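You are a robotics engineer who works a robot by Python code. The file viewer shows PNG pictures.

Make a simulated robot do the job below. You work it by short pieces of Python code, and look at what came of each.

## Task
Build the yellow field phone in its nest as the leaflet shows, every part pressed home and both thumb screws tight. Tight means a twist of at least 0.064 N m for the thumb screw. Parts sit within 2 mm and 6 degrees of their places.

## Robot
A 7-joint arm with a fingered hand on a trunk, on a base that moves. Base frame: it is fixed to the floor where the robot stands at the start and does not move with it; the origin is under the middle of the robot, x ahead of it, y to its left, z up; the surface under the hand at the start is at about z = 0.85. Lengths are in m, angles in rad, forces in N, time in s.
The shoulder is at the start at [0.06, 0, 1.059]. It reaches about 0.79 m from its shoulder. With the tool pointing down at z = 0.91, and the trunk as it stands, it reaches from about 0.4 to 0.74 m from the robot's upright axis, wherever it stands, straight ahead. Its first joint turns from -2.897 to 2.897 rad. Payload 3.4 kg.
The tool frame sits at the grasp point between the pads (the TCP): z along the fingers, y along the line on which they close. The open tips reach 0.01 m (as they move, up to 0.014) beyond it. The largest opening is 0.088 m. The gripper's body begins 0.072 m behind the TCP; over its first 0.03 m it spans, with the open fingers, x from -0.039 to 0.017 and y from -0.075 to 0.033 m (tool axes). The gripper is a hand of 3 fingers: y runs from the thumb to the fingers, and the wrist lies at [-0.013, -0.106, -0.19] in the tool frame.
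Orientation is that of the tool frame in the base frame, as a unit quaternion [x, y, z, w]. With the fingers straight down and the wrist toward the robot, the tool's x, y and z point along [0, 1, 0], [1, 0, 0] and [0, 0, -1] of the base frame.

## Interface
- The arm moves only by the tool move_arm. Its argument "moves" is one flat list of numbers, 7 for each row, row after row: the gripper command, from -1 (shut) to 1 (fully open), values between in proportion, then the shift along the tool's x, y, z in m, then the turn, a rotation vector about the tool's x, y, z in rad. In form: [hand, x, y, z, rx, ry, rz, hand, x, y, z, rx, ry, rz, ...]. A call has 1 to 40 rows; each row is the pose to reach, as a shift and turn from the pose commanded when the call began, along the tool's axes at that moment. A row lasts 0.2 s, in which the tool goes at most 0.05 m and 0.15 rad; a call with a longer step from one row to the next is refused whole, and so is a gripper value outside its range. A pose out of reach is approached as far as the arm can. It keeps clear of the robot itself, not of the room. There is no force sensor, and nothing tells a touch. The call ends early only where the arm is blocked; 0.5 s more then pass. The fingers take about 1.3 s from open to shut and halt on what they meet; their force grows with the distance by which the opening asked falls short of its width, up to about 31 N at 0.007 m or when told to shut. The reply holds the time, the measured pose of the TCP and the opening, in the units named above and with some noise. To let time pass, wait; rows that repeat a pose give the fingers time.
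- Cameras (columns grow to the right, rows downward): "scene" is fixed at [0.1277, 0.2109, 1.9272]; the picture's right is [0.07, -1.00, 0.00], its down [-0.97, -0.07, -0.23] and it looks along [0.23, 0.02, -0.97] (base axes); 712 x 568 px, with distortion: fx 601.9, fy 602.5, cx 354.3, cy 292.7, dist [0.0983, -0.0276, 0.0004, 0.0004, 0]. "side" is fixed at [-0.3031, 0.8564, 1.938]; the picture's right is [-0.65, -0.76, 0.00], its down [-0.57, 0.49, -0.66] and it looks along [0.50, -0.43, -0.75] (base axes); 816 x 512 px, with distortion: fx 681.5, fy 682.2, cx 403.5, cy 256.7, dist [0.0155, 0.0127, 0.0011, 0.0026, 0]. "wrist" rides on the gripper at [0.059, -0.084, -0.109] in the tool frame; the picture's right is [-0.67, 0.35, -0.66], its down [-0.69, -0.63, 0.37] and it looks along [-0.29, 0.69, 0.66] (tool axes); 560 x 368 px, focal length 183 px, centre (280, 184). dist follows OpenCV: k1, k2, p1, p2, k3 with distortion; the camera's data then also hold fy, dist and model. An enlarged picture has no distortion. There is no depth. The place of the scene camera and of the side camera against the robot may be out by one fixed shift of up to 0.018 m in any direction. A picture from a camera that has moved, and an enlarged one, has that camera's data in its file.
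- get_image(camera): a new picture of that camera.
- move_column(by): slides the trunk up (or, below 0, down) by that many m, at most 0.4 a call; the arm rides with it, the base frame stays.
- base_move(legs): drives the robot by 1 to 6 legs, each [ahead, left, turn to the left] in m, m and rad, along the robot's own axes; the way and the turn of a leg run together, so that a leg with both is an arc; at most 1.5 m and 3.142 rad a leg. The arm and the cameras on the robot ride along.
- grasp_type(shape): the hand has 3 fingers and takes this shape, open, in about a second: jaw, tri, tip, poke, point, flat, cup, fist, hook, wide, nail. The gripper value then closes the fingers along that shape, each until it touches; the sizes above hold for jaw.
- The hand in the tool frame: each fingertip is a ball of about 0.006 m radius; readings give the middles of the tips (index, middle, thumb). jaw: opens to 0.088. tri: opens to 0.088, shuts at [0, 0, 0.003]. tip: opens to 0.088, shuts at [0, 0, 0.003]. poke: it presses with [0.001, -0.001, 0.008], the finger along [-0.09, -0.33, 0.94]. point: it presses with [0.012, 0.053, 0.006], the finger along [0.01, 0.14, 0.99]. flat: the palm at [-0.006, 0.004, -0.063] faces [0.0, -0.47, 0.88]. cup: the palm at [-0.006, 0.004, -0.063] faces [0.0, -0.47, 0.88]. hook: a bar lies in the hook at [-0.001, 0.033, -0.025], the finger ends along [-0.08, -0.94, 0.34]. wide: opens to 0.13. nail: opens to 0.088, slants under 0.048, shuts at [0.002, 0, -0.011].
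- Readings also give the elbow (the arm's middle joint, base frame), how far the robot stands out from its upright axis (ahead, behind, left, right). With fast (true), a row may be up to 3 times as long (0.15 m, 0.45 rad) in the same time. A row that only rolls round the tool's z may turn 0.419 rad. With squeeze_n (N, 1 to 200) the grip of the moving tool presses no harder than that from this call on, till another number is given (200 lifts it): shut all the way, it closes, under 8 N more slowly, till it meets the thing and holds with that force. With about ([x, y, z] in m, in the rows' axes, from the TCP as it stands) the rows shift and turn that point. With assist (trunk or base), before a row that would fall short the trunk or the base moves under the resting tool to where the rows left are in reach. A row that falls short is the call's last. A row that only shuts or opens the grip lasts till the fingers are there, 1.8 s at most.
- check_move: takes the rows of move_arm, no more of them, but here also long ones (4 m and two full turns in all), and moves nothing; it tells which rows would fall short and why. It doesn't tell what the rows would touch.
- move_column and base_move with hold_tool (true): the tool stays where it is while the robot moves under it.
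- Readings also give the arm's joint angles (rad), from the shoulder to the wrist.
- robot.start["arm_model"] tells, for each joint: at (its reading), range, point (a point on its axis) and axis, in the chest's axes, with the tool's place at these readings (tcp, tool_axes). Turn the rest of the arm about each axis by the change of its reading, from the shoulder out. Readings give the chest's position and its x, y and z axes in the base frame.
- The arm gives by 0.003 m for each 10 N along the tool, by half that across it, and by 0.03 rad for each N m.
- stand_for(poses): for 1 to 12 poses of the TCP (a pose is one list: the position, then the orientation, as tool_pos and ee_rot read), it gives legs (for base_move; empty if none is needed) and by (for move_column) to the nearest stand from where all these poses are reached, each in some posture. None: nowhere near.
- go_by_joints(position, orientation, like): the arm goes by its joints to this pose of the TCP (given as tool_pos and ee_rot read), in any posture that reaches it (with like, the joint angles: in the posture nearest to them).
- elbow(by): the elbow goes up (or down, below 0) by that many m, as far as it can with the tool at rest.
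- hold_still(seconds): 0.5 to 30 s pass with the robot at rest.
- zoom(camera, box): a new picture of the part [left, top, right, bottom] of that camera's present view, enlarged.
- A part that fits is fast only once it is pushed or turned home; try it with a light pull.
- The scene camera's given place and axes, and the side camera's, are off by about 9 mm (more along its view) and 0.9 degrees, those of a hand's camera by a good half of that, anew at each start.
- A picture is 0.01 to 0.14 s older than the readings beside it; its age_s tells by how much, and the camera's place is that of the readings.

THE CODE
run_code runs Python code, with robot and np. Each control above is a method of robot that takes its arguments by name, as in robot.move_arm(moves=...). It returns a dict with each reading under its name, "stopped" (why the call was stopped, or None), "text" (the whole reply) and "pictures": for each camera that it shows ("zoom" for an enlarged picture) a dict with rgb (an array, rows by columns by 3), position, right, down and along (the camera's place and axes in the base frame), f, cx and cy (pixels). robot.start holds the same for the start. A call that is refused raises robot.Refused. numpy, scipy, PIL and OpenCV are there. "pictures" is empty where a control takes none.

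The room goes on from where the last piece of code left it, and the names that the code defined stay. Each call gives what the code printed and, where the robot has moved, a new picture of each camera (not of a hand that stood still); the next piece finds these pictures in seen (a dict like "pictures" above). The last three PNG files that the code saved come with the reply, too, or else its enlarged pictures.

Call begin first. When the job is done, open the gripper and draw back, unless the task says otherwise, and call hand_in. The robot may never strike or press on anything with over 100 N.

Request:
begin()

```text
The code runs in /workdir/runs/start0.
time_s: 0.0
tool_pos: [0.4796, -0.1609, 1.1208]
ee_rot: [0.707, 0.707, 0.0, 0.0]
finger_gap: 0.0876
shape: jaw
fingertips: [[0.0058, 0.0487, 0.0026], [-0.0088, 0.0498, 0.0031], [0.0, -0.0501, 0.0006]]
joint angles: [0.038, 0.054, -0.483, 1.655, 0.419, 0.902, -0.686]
elbow: [0.1012, -0.0186, 1.3164]
trunk travel left (down, up): [-0.532, 0.058]
robot x, y, heading: [0.004, -0.0004, -0.003]
stands out: [0.543, 0.245, 0.264, 0.236]
chest position: [-0.0008, 0.0003, 1.0577]
chest axes: [[1.0, 0.0, 0.0004], [0.0, 1.0, -0.0003], [-0.0004, 0.0003, 1.0]]
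at 0 s; pictures: scene, wrist, side
```

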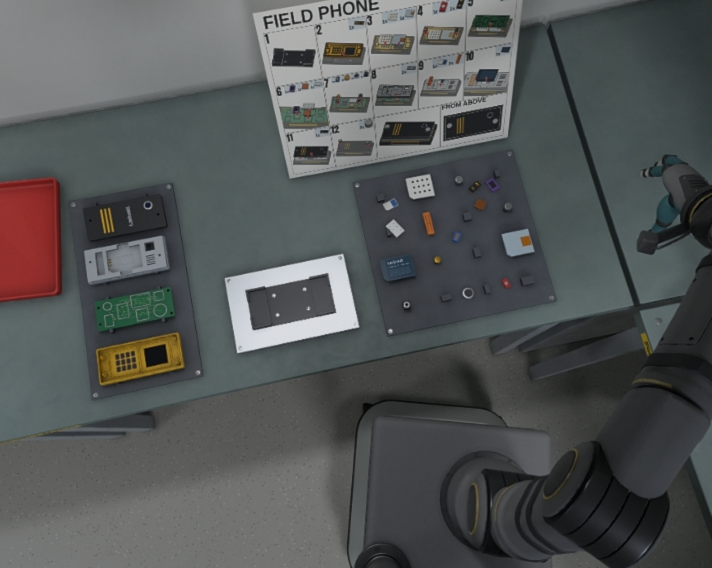

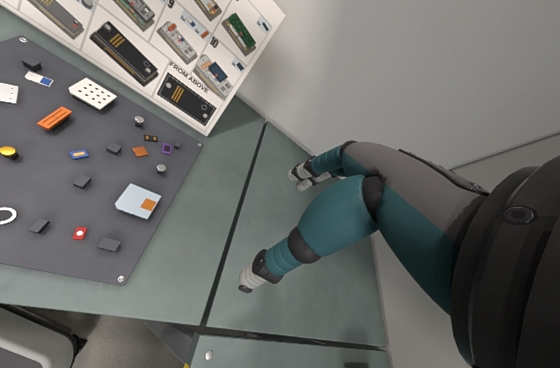

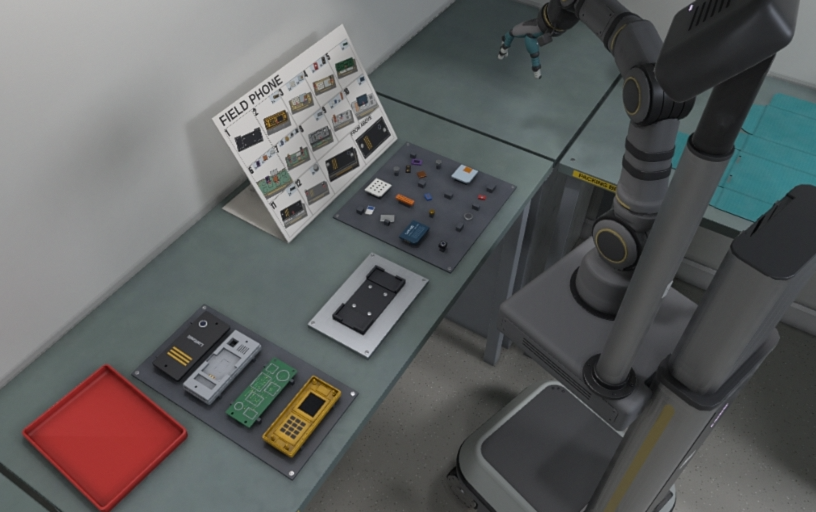

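```python
from PIL import Image
import cv2
def save(p,name): Image.fromarray(p['rgb']).save(name)
print(robot.start.keys())
print(robot.start['arm_model'])
r=robot.zoom(camera='scene',box=[250,0,390,105]); save(r['pictures']['zoom'],'a.png'); print(r['text']); print({k:v for k,v in r['pictures']['zoom'].items() if k!='rgb'}, r['pictures']['zoom']['rgb'].shape)
r=robot.zoom(camera='scene',box=[385,0,525,105]); save(r['pictures']['zoom'],'b.png')
r=robot.zoom(camera='scene',box=[270,75,410,180]); save(r['pictures']['zoom'],'c.png')
```

```text
dict_keys(['stopped', 'text', 'time_s', 'tool_pos', 'ee_rot', 'finger_gap', 'shape', 'fingertips', 'joint angles', 'elbow', 'trunk travel left (down, up)', 'robot x, y, heading', 'stands out', 'chest position', 'chest axes', 'pictures', 'arm_model'])
{'at': [0.03927, 0.05323, -0.48433, 1.65422, 0.41975, 0.90199, -0.68661], 'range': [[-2.86234, 2.86234], [-1.46608, 2.05949], [-2.56563, 2.56563], [0.03491, 2.56563], [-2.86234, 2.86234], [-2.00713, 2.00713], [-3.00197, 3.00197]], 'point': [[0.0604, -0.0003, -0.1532], [0.0604, -0.0003, 0.0003], [0.0646, -0.0005, 0.0783], [0.104, -0.0181, 0.2587], [0.1935, -0.0691, 0.2796], [0.3746, -0.1743, 0.252], [0.4167, -0.1743, 0.1961]], 'axis': [[-0.0004, 0.0003, -1.0], [0.0393, 0.9992, 0.0003], [0.0537, -0.0024, 0.9986], [0.4993, 0.8661, -0.0247], [0.8573, -0.498, -0.1307], [0.5071, 0.7729, 0.3813], [0.6013, -0.0003, -0.799]], 'slides': [False, False, False, False, False, False, False], 'tcp': [0.4804, -0.1616, 0.0622], 'tool_axes': [[0.0008, 1.0, 0.0002], [1.0, -0.0008, -0.0007], [-0.0007, 0.0002, -1.0]]}
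5.14 times; it has an f, cx and cy of its own
{'position': array([0.1277, 0.2109, 1.9272]), 'right': array([ 0.0731, -0.9973,  0.    ]), 'down': array([-0.9715, -0.0712, -0.2263]), 'along': array([ 0.2257,  0.0165, -0.9741]), 'f': 3093.4, 'cx': 530.1, 'cy': 1484.0, 'age_s': 0.094} (571, 712, 3)
at 0 s; pictures: a.png, b.png, c.png
```

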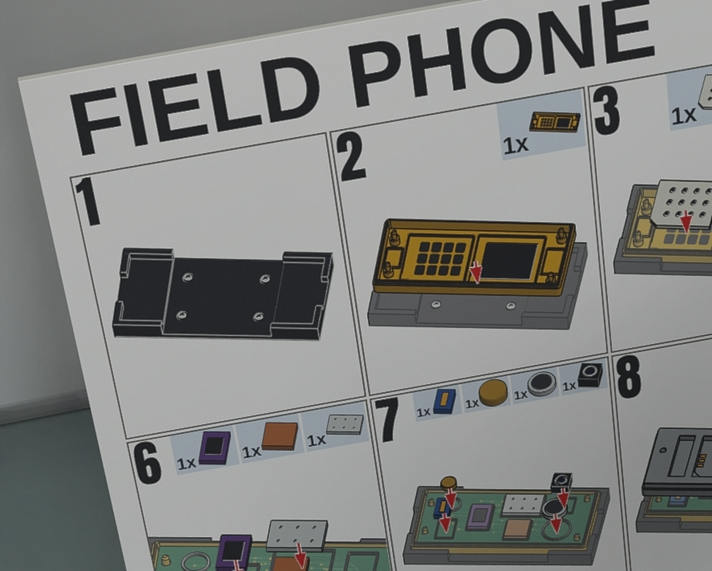

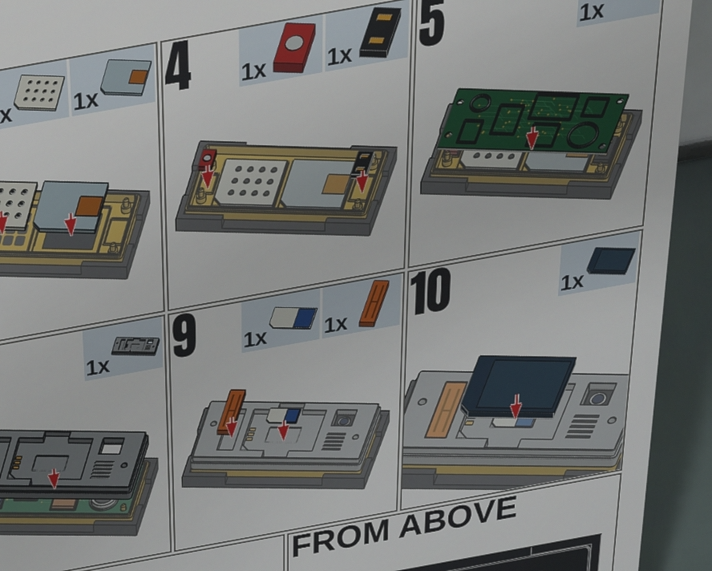

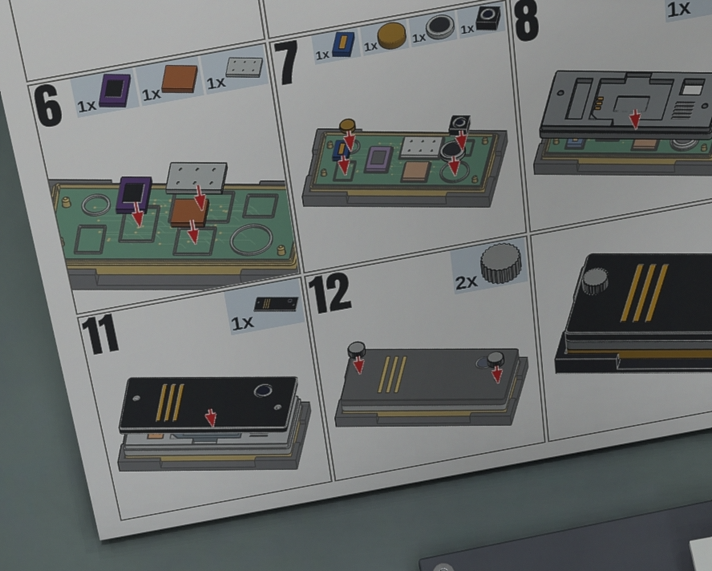

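```python
def Z(cam,box,name):
    r=robot.zoom(camera=cam,box=box); p=r['pictures']['zoom']; save(p,name); return p
Z('scene',[350,145,560,340],'a.png')
Z('scene',[60,175,230,405],'b.png')
Z('scene',[220,245,365,360],'c.png')
```

```text
at 0 s; pictures: a.png, b.png, c.png
```

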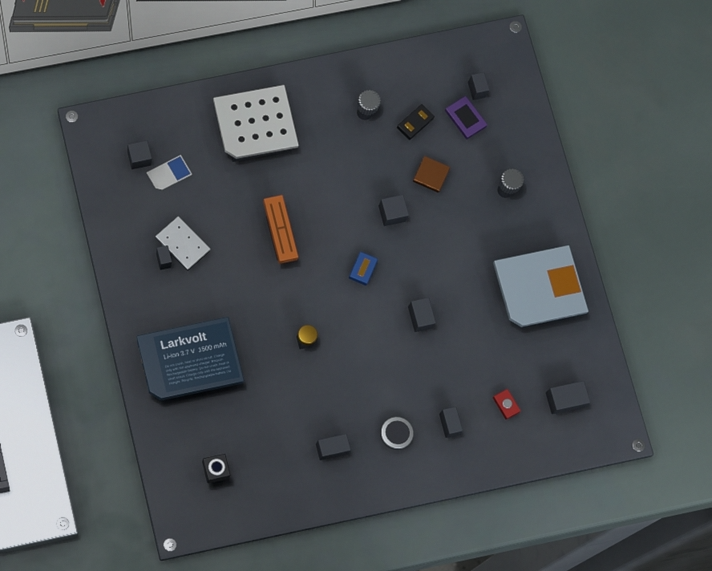

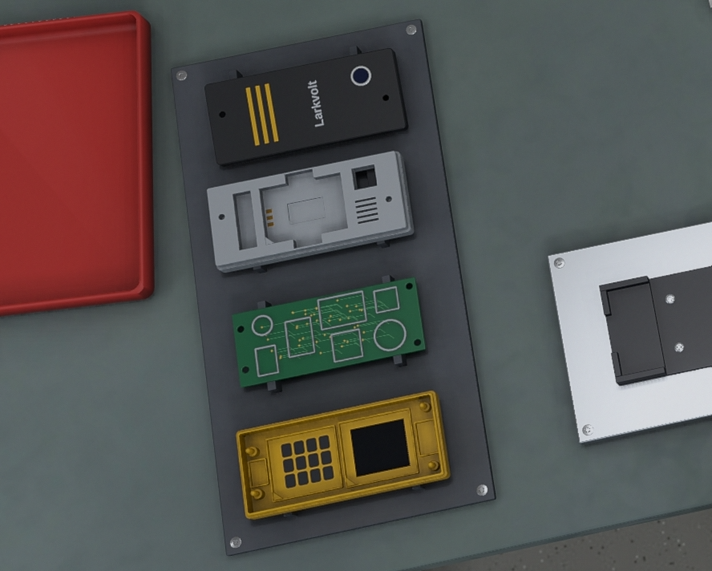

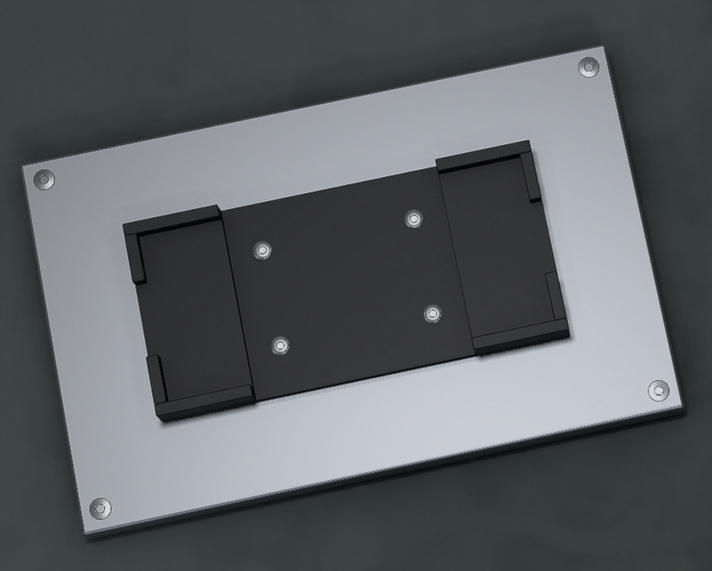

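```python
Z('scene',[355,0,475,62],'a.png')
Z('scene',[272,72,380,140],'b.png')
Z('scene',[370,50,520,150],'c.png')
```

```text
at 0 s; pictures: a.png, b.png, c.png
```

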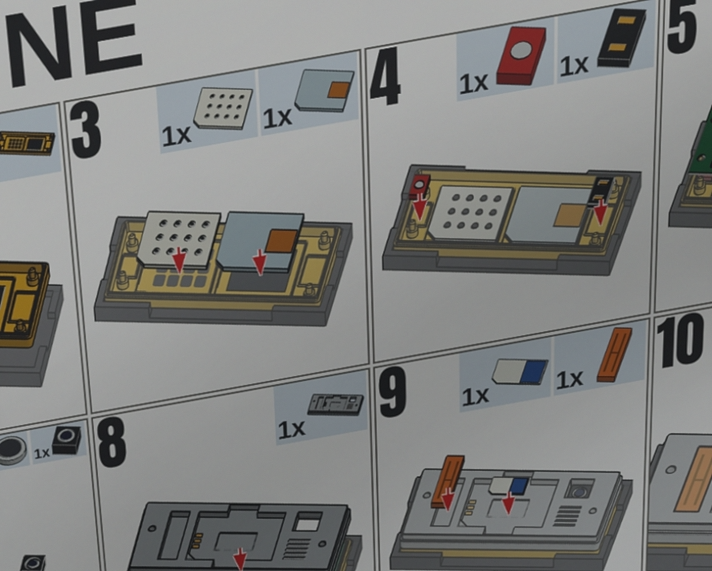

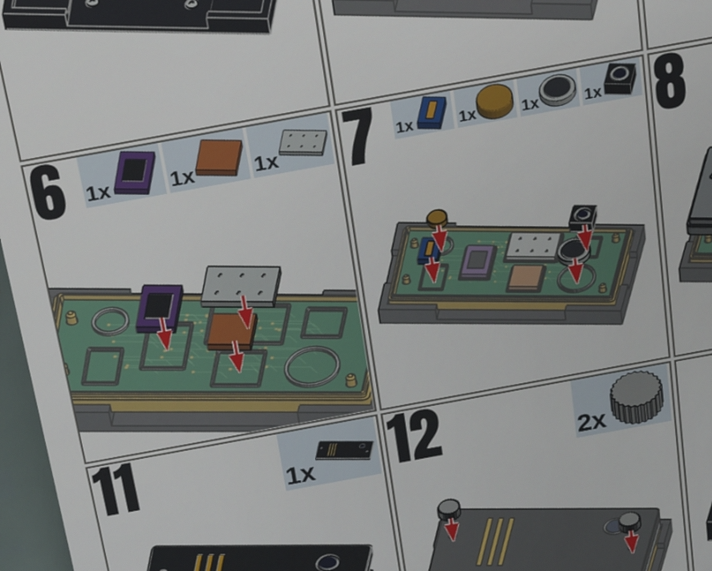

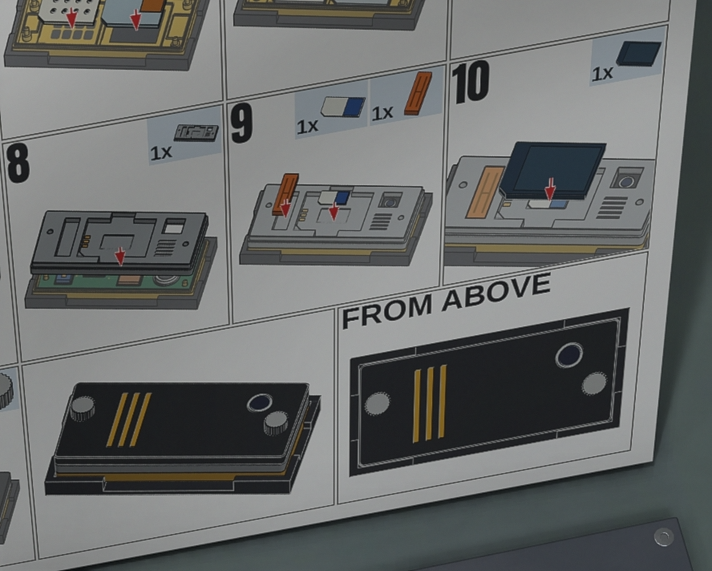

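```python
Z('side',[330,135,520,275],'a.png')
Z('side',[130,295,360,480],'b.png')
Z('side',[300,245,440,365],'c.png')
```

```text
at 0 s; pictures: a.png, b.png, c.png
```

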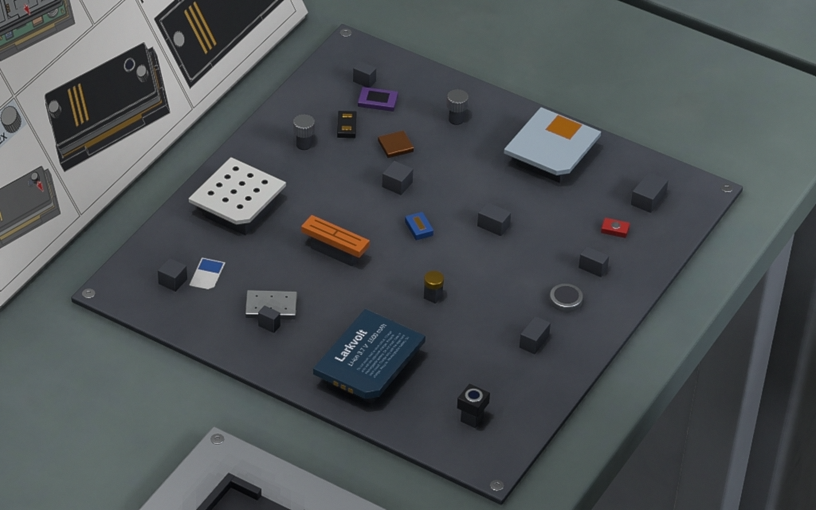

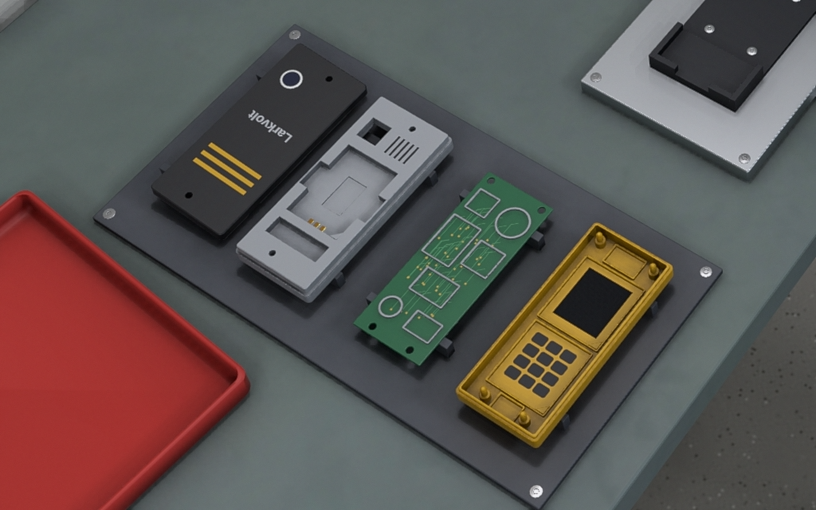

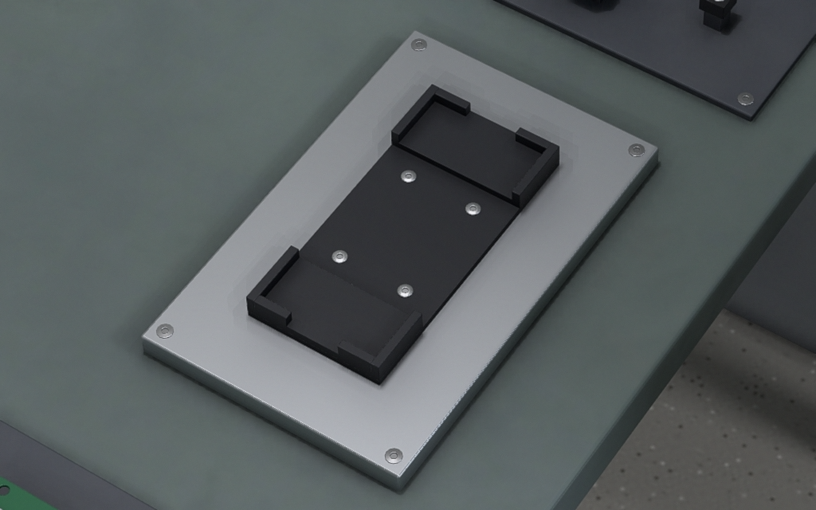

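```python
import time, os
from scipy.spatial.transform import Rotation as Rot
from scipy.optimize import least_squares
np.set_printoptions(precision=4,suppress=True,linewidth=150)
for c,p in robot.start['pictures'].items():
    print(c,{k:v for k,v in p.items() if k!='rgb'})
def ray(p,uv):
    d=np.array(p['along'])+(uv[0]-p['cx'])/p['f']*np.array(p['right'])+(uv[1]-p['cy'])/p['f']*np.array(p['down'])
    return np.array(p['position']),d/np.linalg.norm(d)
def tri(rays):
    A=np.zeros((3,3));b=np.zeros(3)
    for o,d in rays:
        M=np.eye(3)-np.outer(d,d);A+=M;b+=M@o
    x=np.linalg.solve(A,b)
    return x,[np.linalg.norm(np.cross(x-o,d)) for o,d in rays]
pS=Z('scene',[350,145,560,340],'a.png'); pD=Z('side',[330,135,520,275],'a.png')
for a,b in [((71.5,117),(88,294)),((515,27),(346,33)),((638,446),(728,188)),((170,545),(497,486))]:
    print(tri([ray(pS,a),ray(pD,b)]))
pS=Z('scene',[60,175,230,405],'b.png'); pD=Z('side',[130,295,360,480],'b.png')
for a,b in [((181,76),(109,213)),((411,30),(294,35)),((482,490),(706,272)),((236,542),(536,491))]:
    print(tri([ray(pS,a),ray(pD,b)]))
pS=Z('scene',[220,245,365,360],'c.png'); pD=Z('side',[300,245,440,365],'c.png')
for a,b in [((44,180),(165,331)),((588,67),(419,45)),((658,390),(636,150)),((100,508),(393,455))]:
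    print(tri([ray(pS,a),ray(pD,b)]))
for f in 'abc': os.remove(f+'.png')
print([m for m in dir(robot) if not m.startswith('_')])
```

```text
scene {'position': array([0.1277, 0.2109, 1.9272]), 'right': array([ 0.0731, -0.9973,  0.    ]), 'down': array([-0.9715, -0.0712, -0.2263]), 'along': array([ 0.2257,  0.0165, -0.9741]), 'f': 601.9, 'cx': 354.3, 'cy': 292.7, 'fy': 602.5, 'dist': array([ 0.0983, -0.0276,  0.0004,  0.0004,  0.    ]), 'model': 'radial', 'age_s': 0.094}
wrist {'position': array([ 0.3956, -0.1028,  1.2296]), 'right': array([ 0.3488, -0.6701,  0.6551]), 'down': array([-0.6308, -0.6849, -0.3649]), 'along': array([ 0.6932, -0.2859, -0.6616]), 'f': 182.6, 'cx': 280.0, 'cy': 184.0, 'age_s': 0.043}
side {'position': array([-0.3031,  0.8564,  1.938 ]), 'right': array([-0.6534, -0.757 ,  0.    ]), 'down': array([-0.5662,  0.4888, -0.6637]), 'along': array([ 0.5024, -0.4337, -0.748 ]), 'f': 681.5, 'cx': 403.5, 'cy': 256.7, 'fy': 682.2, 'dist': array([0.0155, 0.0127, 0.0011, 0.0026, 0.    ]), 'model': 'radial', 'age_s': 0.091}
(array([0.6054, 0.2489, 0.8446]), [np.float64(0.017240978214066508), np.float64(0.01724097821406673)])
(array([ 0.6917, -0.0398,  0.8446]), [np.float64(0.018391078542958666), np.float64(0.018391078542958805)])
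(array([ 0.4069, -0.1158,  0.8576]), [np.float64(0.01779132285834341), np.float64(0.01779132285834335)])
(array([0.3236, 0.168 , 0.8534]), [np.float64(0.01626034062722159), np.float64(0.016260340627221818)])
(array([0.5226, 0.7792, 0.8439]), [np.float64(0.015365490023664732), np.float64(0.015365490023664696)])
(array([0.574 , 0.6089, 0.843 ]), [np.float64(0.016001813373775174), np.float64(0.016001813373775233)])
(array([0.2243, 0.5041, 0.8503]), [np.float64(0.01441259890520795), np.float64(0.014412598905208142)])
(array([0.1745, 0.6737, 0.8483]), [np.float64(0.01370479735290728), np.float64(0.013704797352907357)])
(array([0.3941, 0.4688, 0.8552]), [np.float64(0.01538048053803674), np.float64(0.015380480538036893)])
(array([0.4532, 0.2699, 0.8561]), [np.float64(0.016206098574048592), np.float64(0.016206098574048415)])
(array([0.3311, 0.2345, 0.8597]), [np.float64(0.015926074611606073), np.float64(0.015926074611606052)])
(array([0.2725, 0.4327, 0.8584]), [np.float64(0.014980862578030262), np.float64(0.014980862578030208)])
['Refused', 'start']
at 0 s; pictures: 017_zoom.png, 018_zoom.png, 019_zoom.png
```

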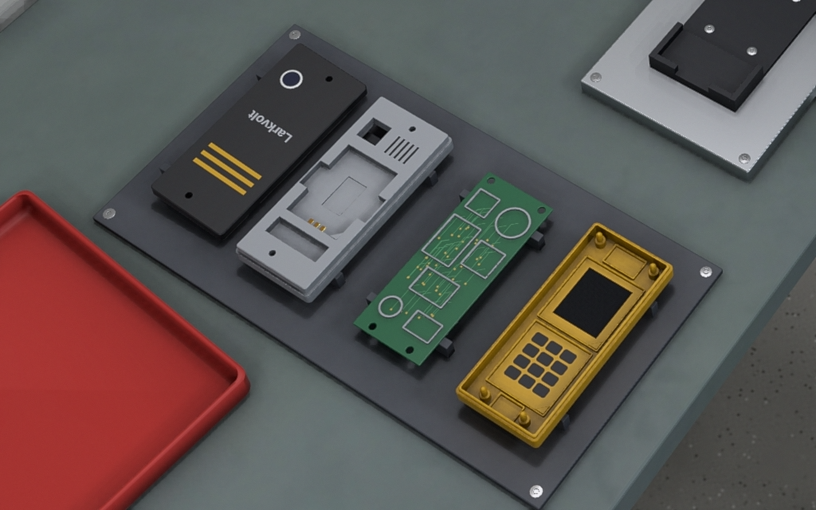

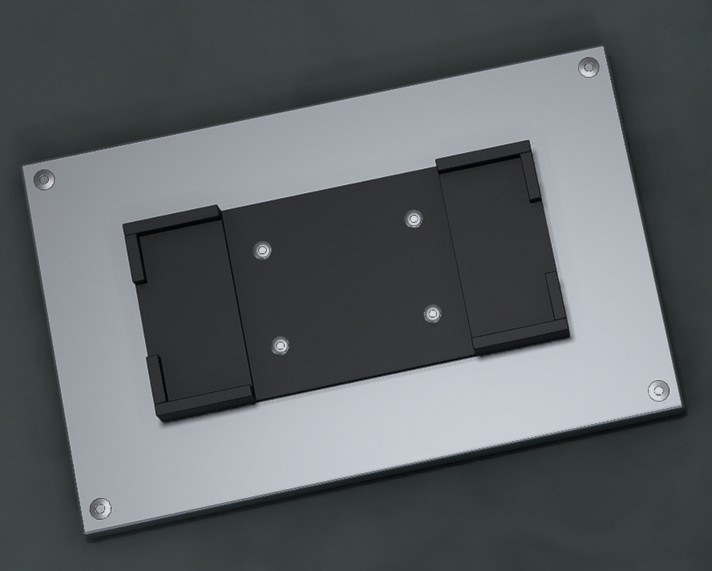

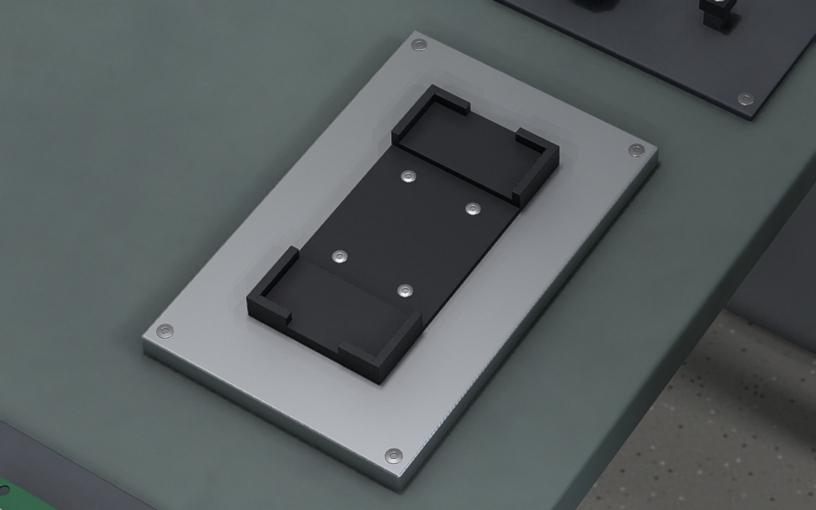

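```python
L=[]
for i in range(8):
    r=robot.get_image(camera='wrist')
    p=r['pictures']['wrist']
    if i==0: print(r.keys(), r['text'])
    print(r.get('tool_pos'),r.get('ee_rot'),p['position'],p['along'])
for i in range(6):
    r=robot.hold_still(seconds=0.5)
    print(r['time_s'],r['tool_pos'],r['ee_rot'],r['joint angles'],r['robot x, y, heading'],r['chest position'],r['finger_gap'])
print(r['text'])
```

```text
dict_keys(['stopped', 'text', 'taken', 'pictures']) taken
None None [ 0.3956 -0.1028  1.2296] [ 0.6932 -0.2859 -0.6616]
None None [ 0.3956 -0.1028  1.2296] [ 0.6932 -0.2859 -0.6616]
None None [ 0.3956 -0.1028  1.2296] [ 0.6932 -0.2859 -0.6616]
None None [ 0.3956 -0.1028  1.2296] [ 0.6932 -0.2859 -0.6616]
None None [ 0.3956 -0.1028  1.2296] [ 0.6932 -0.2859 -0.6616]
None None [ 0.3956 -0.1028  1.2296] [ 0.6932 -0.2859 -0.6616]
None None [ 0.3956 -0.1028  1.2296] [ 0.6932 -0.2859 -0.6616]
None None [ 0.3956 -0.1028  1.2296] [ 0.6932 -0.2859 -0.6616]
0.5 [0.4796, -0.1609, 1.1208] [0.707, 0.707, 0.0, 0.0] [0.04, 0.054, -0.483, 1.655, 0.421, 0.902, -0.686] [0.004, -0.0004, -0.003] [-0.0008, 0.0003, 1.0577] 0.0876
1.0 [0.4796, -0.1609, 1.1208] [0.707, 0.707, 0.0, 0.0] [0.04, 0.054, -0.483, 1.655, 0.419, 0.902, -0.686] [0.004, -0.0004, -0.003] [-0.0008, 0.0003, 1.0577] 0.0876
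1.5 [0.4796, -0.1609, 1.1208] [0.707, 0.707, 0.0, 0.0] [0.04, 0.054, -0.483, 1.655, 0.419, 0.902, -0.686] [0.004, -0.0004, -0.003] [-0.0008, 0.0003, 1.0577] 0.0876
2.0 [0.4796, -0.1609, 1.1208] [0.707, 0.707, 0.0, 0.0] [0.04, 0.054, -0.483, 1.655, 0.419, 0.902, -0.686] [0.004, -0.0004, -0.003] [-0.0008, 0.0003, 1.0577] 0.0876
2.5 [0.4796, -0.1609, 1.1208] [0.707, 0.707, 0.0, 0.0] [0.04, 0.054, -0.483, 1.655, 0.419, 0.902, -0.686] [0.004, -0.0004, -0.003] [-0.0008, 0.0003, 1.0577] 0.0876
3.1 [0.4796, -0.1609, 1.1208] [0.707, 0.707, 0.0, 0.0] [0.04, 0.054, -0.483, 1.655, 0.419, 0.902, -0.686] [0.004, -0.0004, -0.003] [-0.0008, 0.0003, 1.0577] 0.0876
time_s: 3.1
tool_pos: [0.4796, -0.1609, 1.1208]
ee_rot: [0.707, 0.707, 0.0, 0.0]
finger_gap: 0.0876
shape: jaw
fingertips: [[0.0058, 0.0487, 0.0026], [-0.0088, 0.0498, 0.0031], [0.0, -0.0501, 0.0006]]
joint angles: [0.04, 0.054, -0.483, 1.655, 0.419, 0.902, -0.686]
elbow: [0.1012, -0.0186, 1.3164]
trunk travel left (down, up): [-0.532, 0.058]
robot x, y, heading: [0.004, -0.0004, -0.003]
stands out: [0.543, 0.245, 0.264, 0.236]
chest position: [-0.0008, 0.0003, 1.0577]
chest axes: [[1.0, 0.0, 0.0004], [0.0, 1.0, -0.0003], [-0.0004, 0.0003, 1.0]]
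at 3 s; pictures: scene, wrist, side
```

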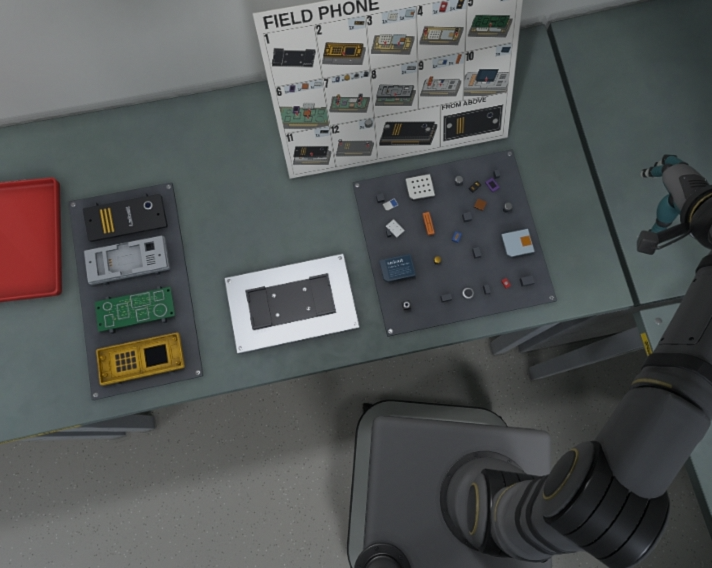

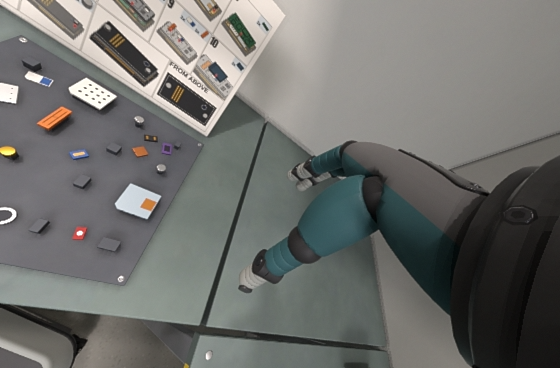

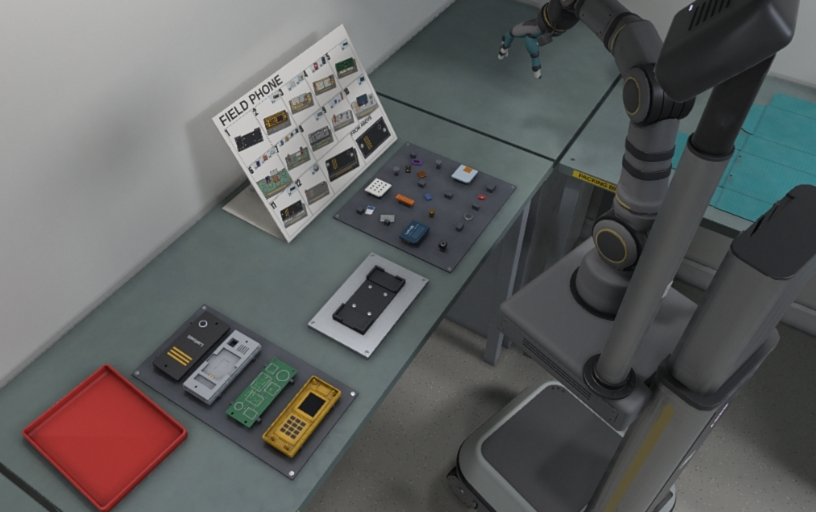

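```python
lib = r'''
import numpy as np, cv2, os, pickle
from PIL import Image, ImageDraw
from scipy.spatial.transform import Rotation as Rot
from scipy.optimize import least_squares
def Rdown(psi, tx=0.0, ty=0.0):
    y=np.array([np.cos(psi),np.sin(psi),0]); z=np.array([0,0,-1.]); x=np.cross(y,z)
    return np.column_stack([x,y,z])@Rot.from_rotvec([tx,ty,0]).as_matrix()
def upd(r):
    S['r']=r
    S['p']=np.array(r['tool_pos']); S['R']=Rot.from_quat(r['ee_rot']).as_matrix()
    if r.get('stopped'): print('STOPPED:',r['stopped'])
    return r
def rows_to(p0,R0,way,step=0.04,rstep=0.12):
    rows=[]; pa,Ra=p0,R0
    for (p,R,g) in way:
        rv=Rot.from_matrix(Ra.T@R).as_rotvec()
        n=max(1,int(np.ceil(max(np.linalg.norm(p-pa)/step,np.linalg.norm(rv)/rstep)-1e-6)))
        for i in range(1,n+1):
            pi=pa+(p-pa)*i/n; Ri=Ra@Rot.from_rotvec(rv*i/n).as_matrix()
            rows.append((pi,Ri,g))
        pa,Ra=p,R
    return rows
def flat(p0,R0,rows):
    out=[]
    for p,R,g in rows:
        out+= [float(g)]+[float(v) for v in R0.T@(p-p0)]+[float(v) for v in Rot.from_matrix(R0.T@R).as_rotvec()]
    return out
def goto(p=None,R=None,g=None,step=0.04,rstep=0.12,hold=0,**kw):
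    p=S['cp'].copy() if p is None else np.array(p,float); R=S['cR'] if R is None else R; g=S['g'] if g is None else g
    rows=rows_to(S['cp'],S['cR'],[(p,R,g)],step,rstep)+[(p,R,g)]*hold
    while rows:
        ch,rows=rows[:40],rows[40:]
        r=upd(robot.move_arm(moves=flat(S['cp'],S['cR'],ch),**kw))
        S['cp'],S['cR'],S['g']=ch[-1][0].copy(),ch[-1][1].copy(),ch[-1][2]
        if r.get('stopped'):
            print(r['text']); S['cp'],S['cR']=S['p'].copy(),S['R'].copy(); raise RuntimeError('stopped')
    return r
def err():
    return (S['p']-S['cp'])*1000, Rot.from_matrix(S['R']@S['cR'].T).as_rotvec()*1000
def check(way):
    rows=[(np.array(p,float),R,S['g']) for p,R in way]
    return robot.check_move(moves=flat(S['cp'],S['cR'],rows))['text']
'''
open('/workdir/lib1.py','w').write(lib); exec(lib)
S={}; upd(r); S['cp']=S['p'].copy(); S['cR']=Rdown(0); S['g']=1.0
TH=0.29
print(check([([0.42,0.0,1.08],Rdown(TH)),([0.40,0.15,1.05],Rdown(TH)),([0.38,0.33,1.0],Rdown(TH)),([0.36,0.35,0.9],Rdown(TH))]))
for p in ([0.45,-0.08,1.08],[0.43,0.0,1.05],[0.431,0.0,1.05],[0.432,0.0,1.05],[0.432,0.001,1.05],[0.432,0.001,1.049],[0.43,0.0,1.05]):
    r=goto(p,Rdown(TH)); print(r['time_s'],err(),r['joint angles'],r['chest position'],list(r['pictures']))
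```

```text
every row is in reach
fingertips at the last pose, as now bent (base frame): [[0.406, 0.368, 0.898], [0.411, 0.355, 0.897], [0.313, 0.335, 0.899]]
4.9 (array([ 0.6,  0.2, -0.1]), array([-2.7999, -0.4088, -1.8041])) [-0.035, -0.101, -0.407, 1.939, 0.473, 0.826, -0.913] [-0.001, 0.0004, 1.0577] []
6.2 (array([0.8, 0.6, 0.9]), array([-2.7999, -0.4088, -1.8041])) [-0.094, -0.234, -0.216, 2.166, 0.337, 0.632, -0.637] [-0.001, 0.0005, 1.0577] []
6.5 (array([-0.1,  0.8,  0.6]), array([-2.7999, -0.4088, -1.8041])) [-0.094, -0.232, -0.216, 2.166, 0.339, 0.632, -0.639] [-0.001, 0.0005, 1.0577] []
7.1 (array([ 0.2,  1.3, -0.7]), array([-1.6044,  1.1955, -1.8041])) [-0.094, -0.225, -0.218, 2.159, 0.342, 0.632, -0.642] [-0.001, 0.0005, 1.0577] []
7.4 (array([ 0.4,  0.3, -0.6]), array([-2.7999, -0.4088, -1.8041])) [-0.094, -0.225, -0.22, 2.159, 0.342, 0.632, -0.642] [-0.001, 0.0005, 1.0577] []
7.8 (array([0. , 0.6, 0.3]), array([-2.7999, -0.4088, -1.8041])) [-0.094, -0.227, -0.218, 2.161, 0.342, 0.632, -0.641] [-0.001, 0.0005, 1.0577] []
8.5 (array([1.5, 0.5, 1.1]), array([-2.7999, -0.4088, -1.8041])) [-0.093, -0.234, -0.22, 2.164, 0.34, 0.635, -0.644] [-0.001, 0.0005, 1.0577] []
at 9 s; pictures: scene, wrist, side
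```

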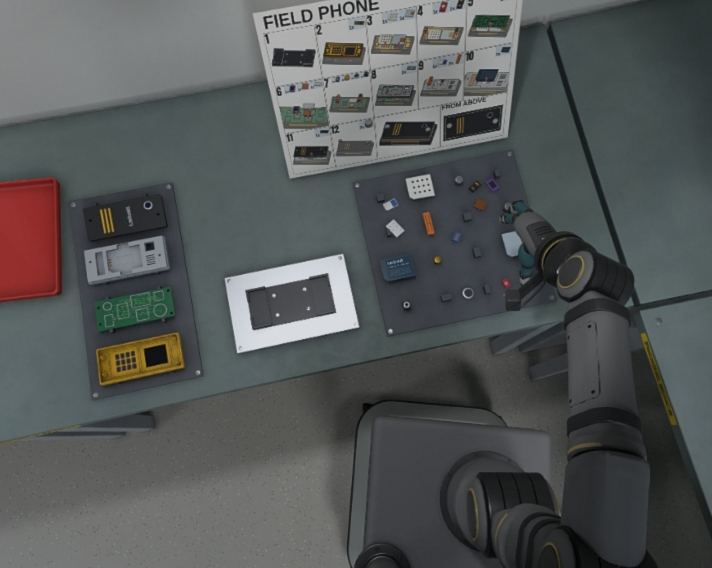

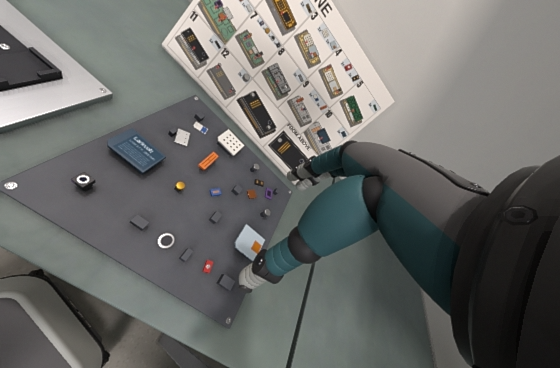

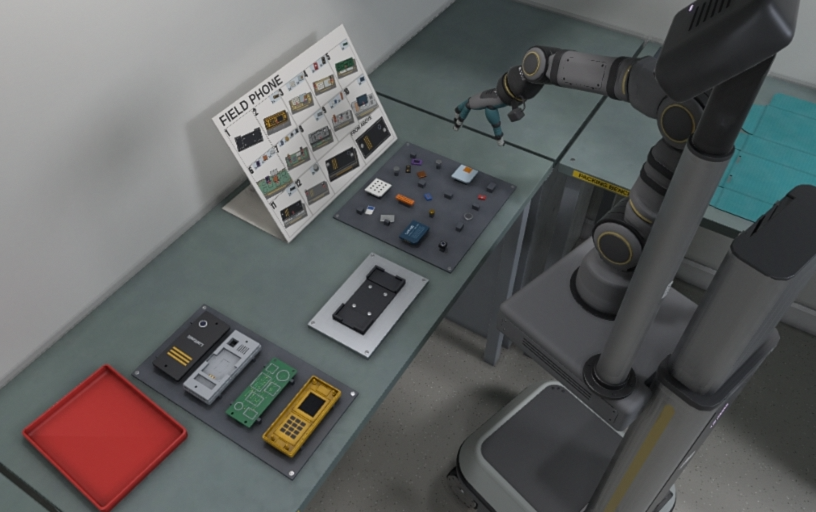

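```python
lib = r'''
SIZE={'scene':(712,568),'side':(816,512),'wrist':(560,368)}
def ortho_R(p):
    M=np.column_stack([p['right'],p['down'],p['along']]); U,_,Vt=np.linalg.svd(M); return U@Vt
class View:
    def __init__(s,cam,p):
        s.cam=cam; s.rgb=np.array(p['rgb']); s.f=p['f']; s.cx=p['cx']; s.cy=p['cy']; s.Rn=ortho_R(p); s.Cn=np.array(p['position'],float)
        s.cp=S['cp'].copy(); s.cR=S['cR'].copy(); s.fix=None
    def pose(s):
        if s.fix is not None: return s.fix
        c=CAL[s.cam]
        return s.Rn@Rot.from_rotvec(c[:3]).as_matrix(), s.Cn+s.Rn@c[3:6]
    def proj(s,P):
        R,C=s.pose(); q=(np.asarray(P,float)-C)@R
        return np.stack([s.cx-0.5+s.f*q[...,0]/q[...,2], s.cy-0.5+s.f*q[...,1]/q[...,2]],-1)
    def ray(s,uv):
        R,C=s.pose(); d=R@np.array([(uv[0]+0.5-s.cx)/s.f,(uv[1]+0.5-s.cy)/s.f,1]); return C,d/np.linalg.norm(d)
    def norm(s,uv): return np.array([(uv[0]+0.5-s.cx)/s.f,(uv[1]+0.5-s.cy)/s.f])
    def plane(s,P0,ex,ey,w,h,res):
        # picture of the plane: columns along ex, rows along -ey, centred at P0
        nx,ny=int(round(w/res)),int(round(h/res))
        a=(np.arange(nx)-(nx-1)/2)*res; b=-(np.arange(ny)-(ny-1)/2)*res
        G=P0+a[None,:,None]*ex+b[:,None,None]*ey
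        uv=s.proj(G).astype(np.float32)
        return cv2.remap(s.rgb,uv[...,0],uv[...,1],cv2.INTER_CUBIC,borderValue=(0,0,0))
def fullpix(cam,P,Rn=None,Cn=None):
    p0=robot.start['pictures'][cam]
    if Rn is None:
        if cam=='wrist': Rn=S['R']@MOUNT_R; Cn=S['p']+S['R']@MOUNT_t
        else: Rn=ortho_R(p0); Cn=np.array(p0['position'])
    c=CAL[cam]; R=Rn@Rot.from_rotvec(c[:3]).as_matrix(); C=Cn+Rn@c[3:6]
    q=(np.atleast_2d(P)-C)@R; x=q[:,0]/q[:,2]; y=q[:,1]/q[:,2]
    if 'dist' in p0:
        k=p0['dist']; r2=x*x+y*y; s=1+k[0]*r2+k[1]*r2*r2
        x,y=x*s+2*k[2]*x*y+k[3]*(r2+2*x*x), y*s+k[2]*(r2+2*y*y)+2*k[3]*x*y
    return np.stack([p0['cx']+p0['f']*x,p0['cy']+p0['f']*y],-1),q[:,2]
def zbox(cam,box):
    return View(cam,robot.zoom(camera=cam,box=[int(b) for b in box])['pictures']['zoom'])
def look(cam,P,zmax=6.0,margin=4):
    W,H=SIZE[cam]; uv,z=fullpix(cam,P)
    if (z<=0.01).any(): return None
    lo,hi=uv.min(0)-margin,uv.max(0)+margin; c=(lo+hi)/2
    if not(0<c[0]<W and 0<c[1]<H): return None
    k=min(1,max(1/zmax,(hi[0]-lo[0])/W,(hi[1]-lo[1])/H)); w,h=int(np.ceil(W*k)),int(np.ceil(H*k))
    x0=int(np.clip(round(c[0]-w/2),0,W-w)); y0=int(np.clip(round(c[1]-h/2),0,H-h))
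    return zbox(cam,[x0,y0,x0+w,y0+h])
def mosaic(ims,cols,labels=None):
    h=max(i.shape[0] for i in ims); w=max(i.shape[1] for i in ims); rows=(len(ims)+cols-1)//cols
    M=np.zeros((rows*(h+2),cols*(w+2),3),np.uint8)
    for k,i in enumerate(ims):
        y,x=(k//cols)*(h+2),(k%cols)*(w+2); M[y:y+i.shape[0],x:x+i.shape[1]]=i
        if labels is not None: cv2.putText(M,str(labels[k]),(x+2,y+12),cv2.FONT_HERSHEY_SIMPLEX,0.4,(255,255,0),1,cv2.LINE_AA)
    return M
def out(im,name): Image.fromarray(im).save(name)
def gam(im,g=0.6): return (255*(im/255.)**g).astype(np.uint8)
'''
open('/workdir/lib2.py','w').write(lib); exec(lib)
CAL={c:np.zeros(6) for c in SIZE}
p0=robot.start['pictures']['wrist']; R0=Rdown(0)
MOUNT_R=R0.T@ortho_R(p0); MOUNT_t=R0.T@(p0['position']-np.array(robot.start['tool_pos'])); print(MOUNT_R,MOUNT_t)
goto([0.45,-0.16,1.1],Rdown(0.0))
# tiles of the fixed cameras at full sharpness
def tiles(cam,x0,y0,x1,y1,k=6,ov=0.25):
    W,H=SIZE[cam]; w,h=int(np.ceil(W/k)),int(np.ceil(H/k)); V=[]
    nx=max(1,int(np.ceil((x1-x0-w)/(w*(1-ov))))+1); ny=max(1,int(np.ceil((y1-y0-h)/(h*(1-ov))))+1)
    for y in np.linspace(y0,y1-h,ny):
        for x in np.linspace(x0,x1-w,nx):
            V.append(zbox(cam,[int(x),int(y),int(x)+w,int(y)+h]))
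    return V
t=time.time()
TS=tiles('scene',60,140,570,405)+tiles('scene',250,0,530,185); print(len(TS),time.time()-t)
TD=tiles('side',120,130,530,490)+tiles('side',205,20,405,245); print(len(TD),time.time()-t)
print([(v.f,v.rgb.shape) for v in TS[:3]+TD[:3]])
out(np.zeros((8,8,3),np.uint8),'a.png')
```

```text
[[-0.6702 -0.6849 -0.2859]
 [ 0.3488 -0.6307  0.6932]
 [-0.6551  0.3648  0.6616]] [ 0.0581 -0.084  -0.1088]
33 34.94625973701477
32 72.29158639907837
[(3652.1, (571, 712, 3)), (3639.5, (571, 712, 3)), (3621.4, (571, 712, 3)), (4044.5, (510, 816, 3)), (4044.5, (510, 816, 3)), (4040.7, (510, 816, 3))]
at 10 s; pictures: scene, wrist, side, a.png
```

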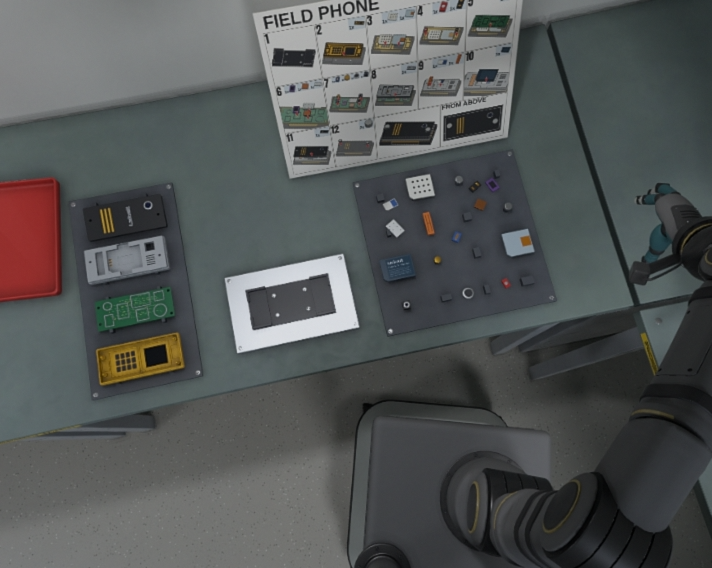

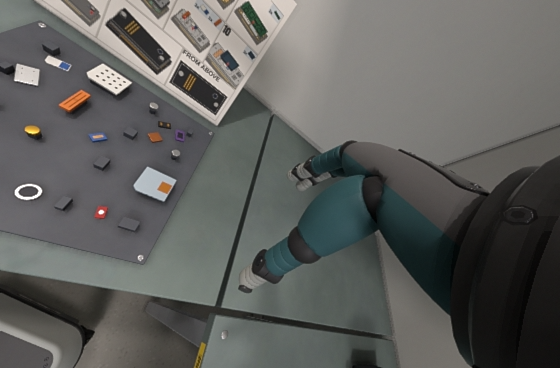

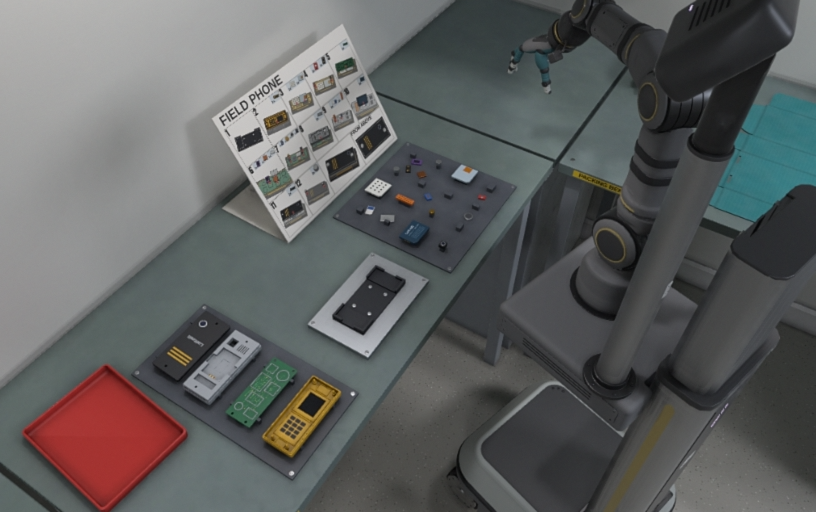

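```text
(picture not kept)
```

```python
lib=r'''
def merge(V,k):
    # one undistorted picture from tiles of one camera pose
    cam=V[0].cam; p0=robot.start['pictures'][cam]; f=p0['f']*k
    lo=np.min([v.norm((0,0)) for v in V],0); hi=np.max([v.norm((v.rgb.shape[1]-1,v.rgb.shape[0]-1)) for v in V],0)
    cx,cy=-np.floor(lo[0]*f),-np.floor(lo[1]*f); W,H=int(hi[0]*f+cx)+1,int(hi[1]*f+cy)+1
    acc=np.zeros((H,W,3),np.float32); ws=np.zeros((H,W),np.float32)
    for v in V:
        s=v.f/f; M=np.array([[s,0,(0.5-cx)*s+v.cx-0.5],[0,s,(0.5-cy)*s+v.cy-0.5]])
        h,w=v.rgb.shape[:2]; wy=np.minimum(np.arange(h),np.arange(h)[::-1]).clip(0,40)+0.01; wx=np.minimum(np.arange(w),np.arange(w)[::-1]).clip(0,40)+0.01
        wt=cv2.warpAffine(np.outer(wy,wx).astype(np.float32),M,(W,H),flags=cv2.INTER_LINEAR|cv2.WARP_INVERSE_MAP)
        im=cv2.warpAffine(v.rgb,M,(W,H),flags=cv2.INTER_CUBIC|cv2.WARP_INVERSE_MAP,borderMode=cv2.BORDER_REPLICATE)
        acc+=im*wt[...,None]; ws+=wt
    import copy; o=copy.copy(V[0]); o.rgb=(acc/np.maximum(ws,1e-6)[...,None]).clip(0,255).astype(np.uint8); o.f,o.cx,o.cy=f,cx,cy
    return o
def tiles(cam,x0,y0,x1,y1,k=6,ov=0.25):
    W,H=SIZE[cam]; w,h=int(np.ceil(W/k)),int(np.ceil(H/k)); V=[]
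    nx=max(1,int(np.ceil((x1-x0-w)/(w*(1-ov))))+1); ny=max(1,int(np.ceil((y1-y0-h)/(h*(1-ov))))+1)
    for y in np.linspace(y0,y1-h,ny):
        for x in np.linspace(x0,x1-w,nx):
            V.append(zbox(cam,[int(x),int(y),int(x)+w,int(y)+h]))
    return V
def wristfull(k=2.8):
    o=merge(tiles('wrist',0,0,560,368,k,0.05),k); o.tp=S['p'].copy(); o.tR=S['R'].copy(); o.q=S['r']['joint angles']; return o
'''
open('/workdir/lib3.py','w').write(lib); exec(lib)
VS=merge(TS,6); VD=merge(TD,6); print(VS.rgb.shape,VD.rgb.shape)
poses=[([0.45,-0.05,1.0],Rdown(0.3)),([0.50,0.05,0.97],Rdown(0.9)),([0.48,0.12,0.98],Rdown(-0.3)),([0.44,0.2,1.02],Rdown(0.29,0.25,0)),([0.40,0.30,0.96],Rdown(0.29)),([0.42,0.33,0.97],Rdown(1.0,-0.2,0.1)),
 ([0.38,0.33,0.95],Rdown(1.8)),([0.38,0.45,1.0],Rdown(1.2,0,-0.25)),([0.32,0.52,0.96],Rdown(0.8)),([0.36,0.47,0.97],Rdown(0.1,0,0.2)),([0.40,0.38,1.0],Rdown(-0.4))]
print(check(poses))
```

```text
(2401, 3021, 3) (2813, 2469, 3)
every row is in reach
fingertips at the last pose, as now bent (base frame): [[0.448, 0.365, 0.998], [0.443, 0.352, 0.997], [0.355, 0.399, 0.999]]
at 10 s; pictures: scene, wrist, side
```

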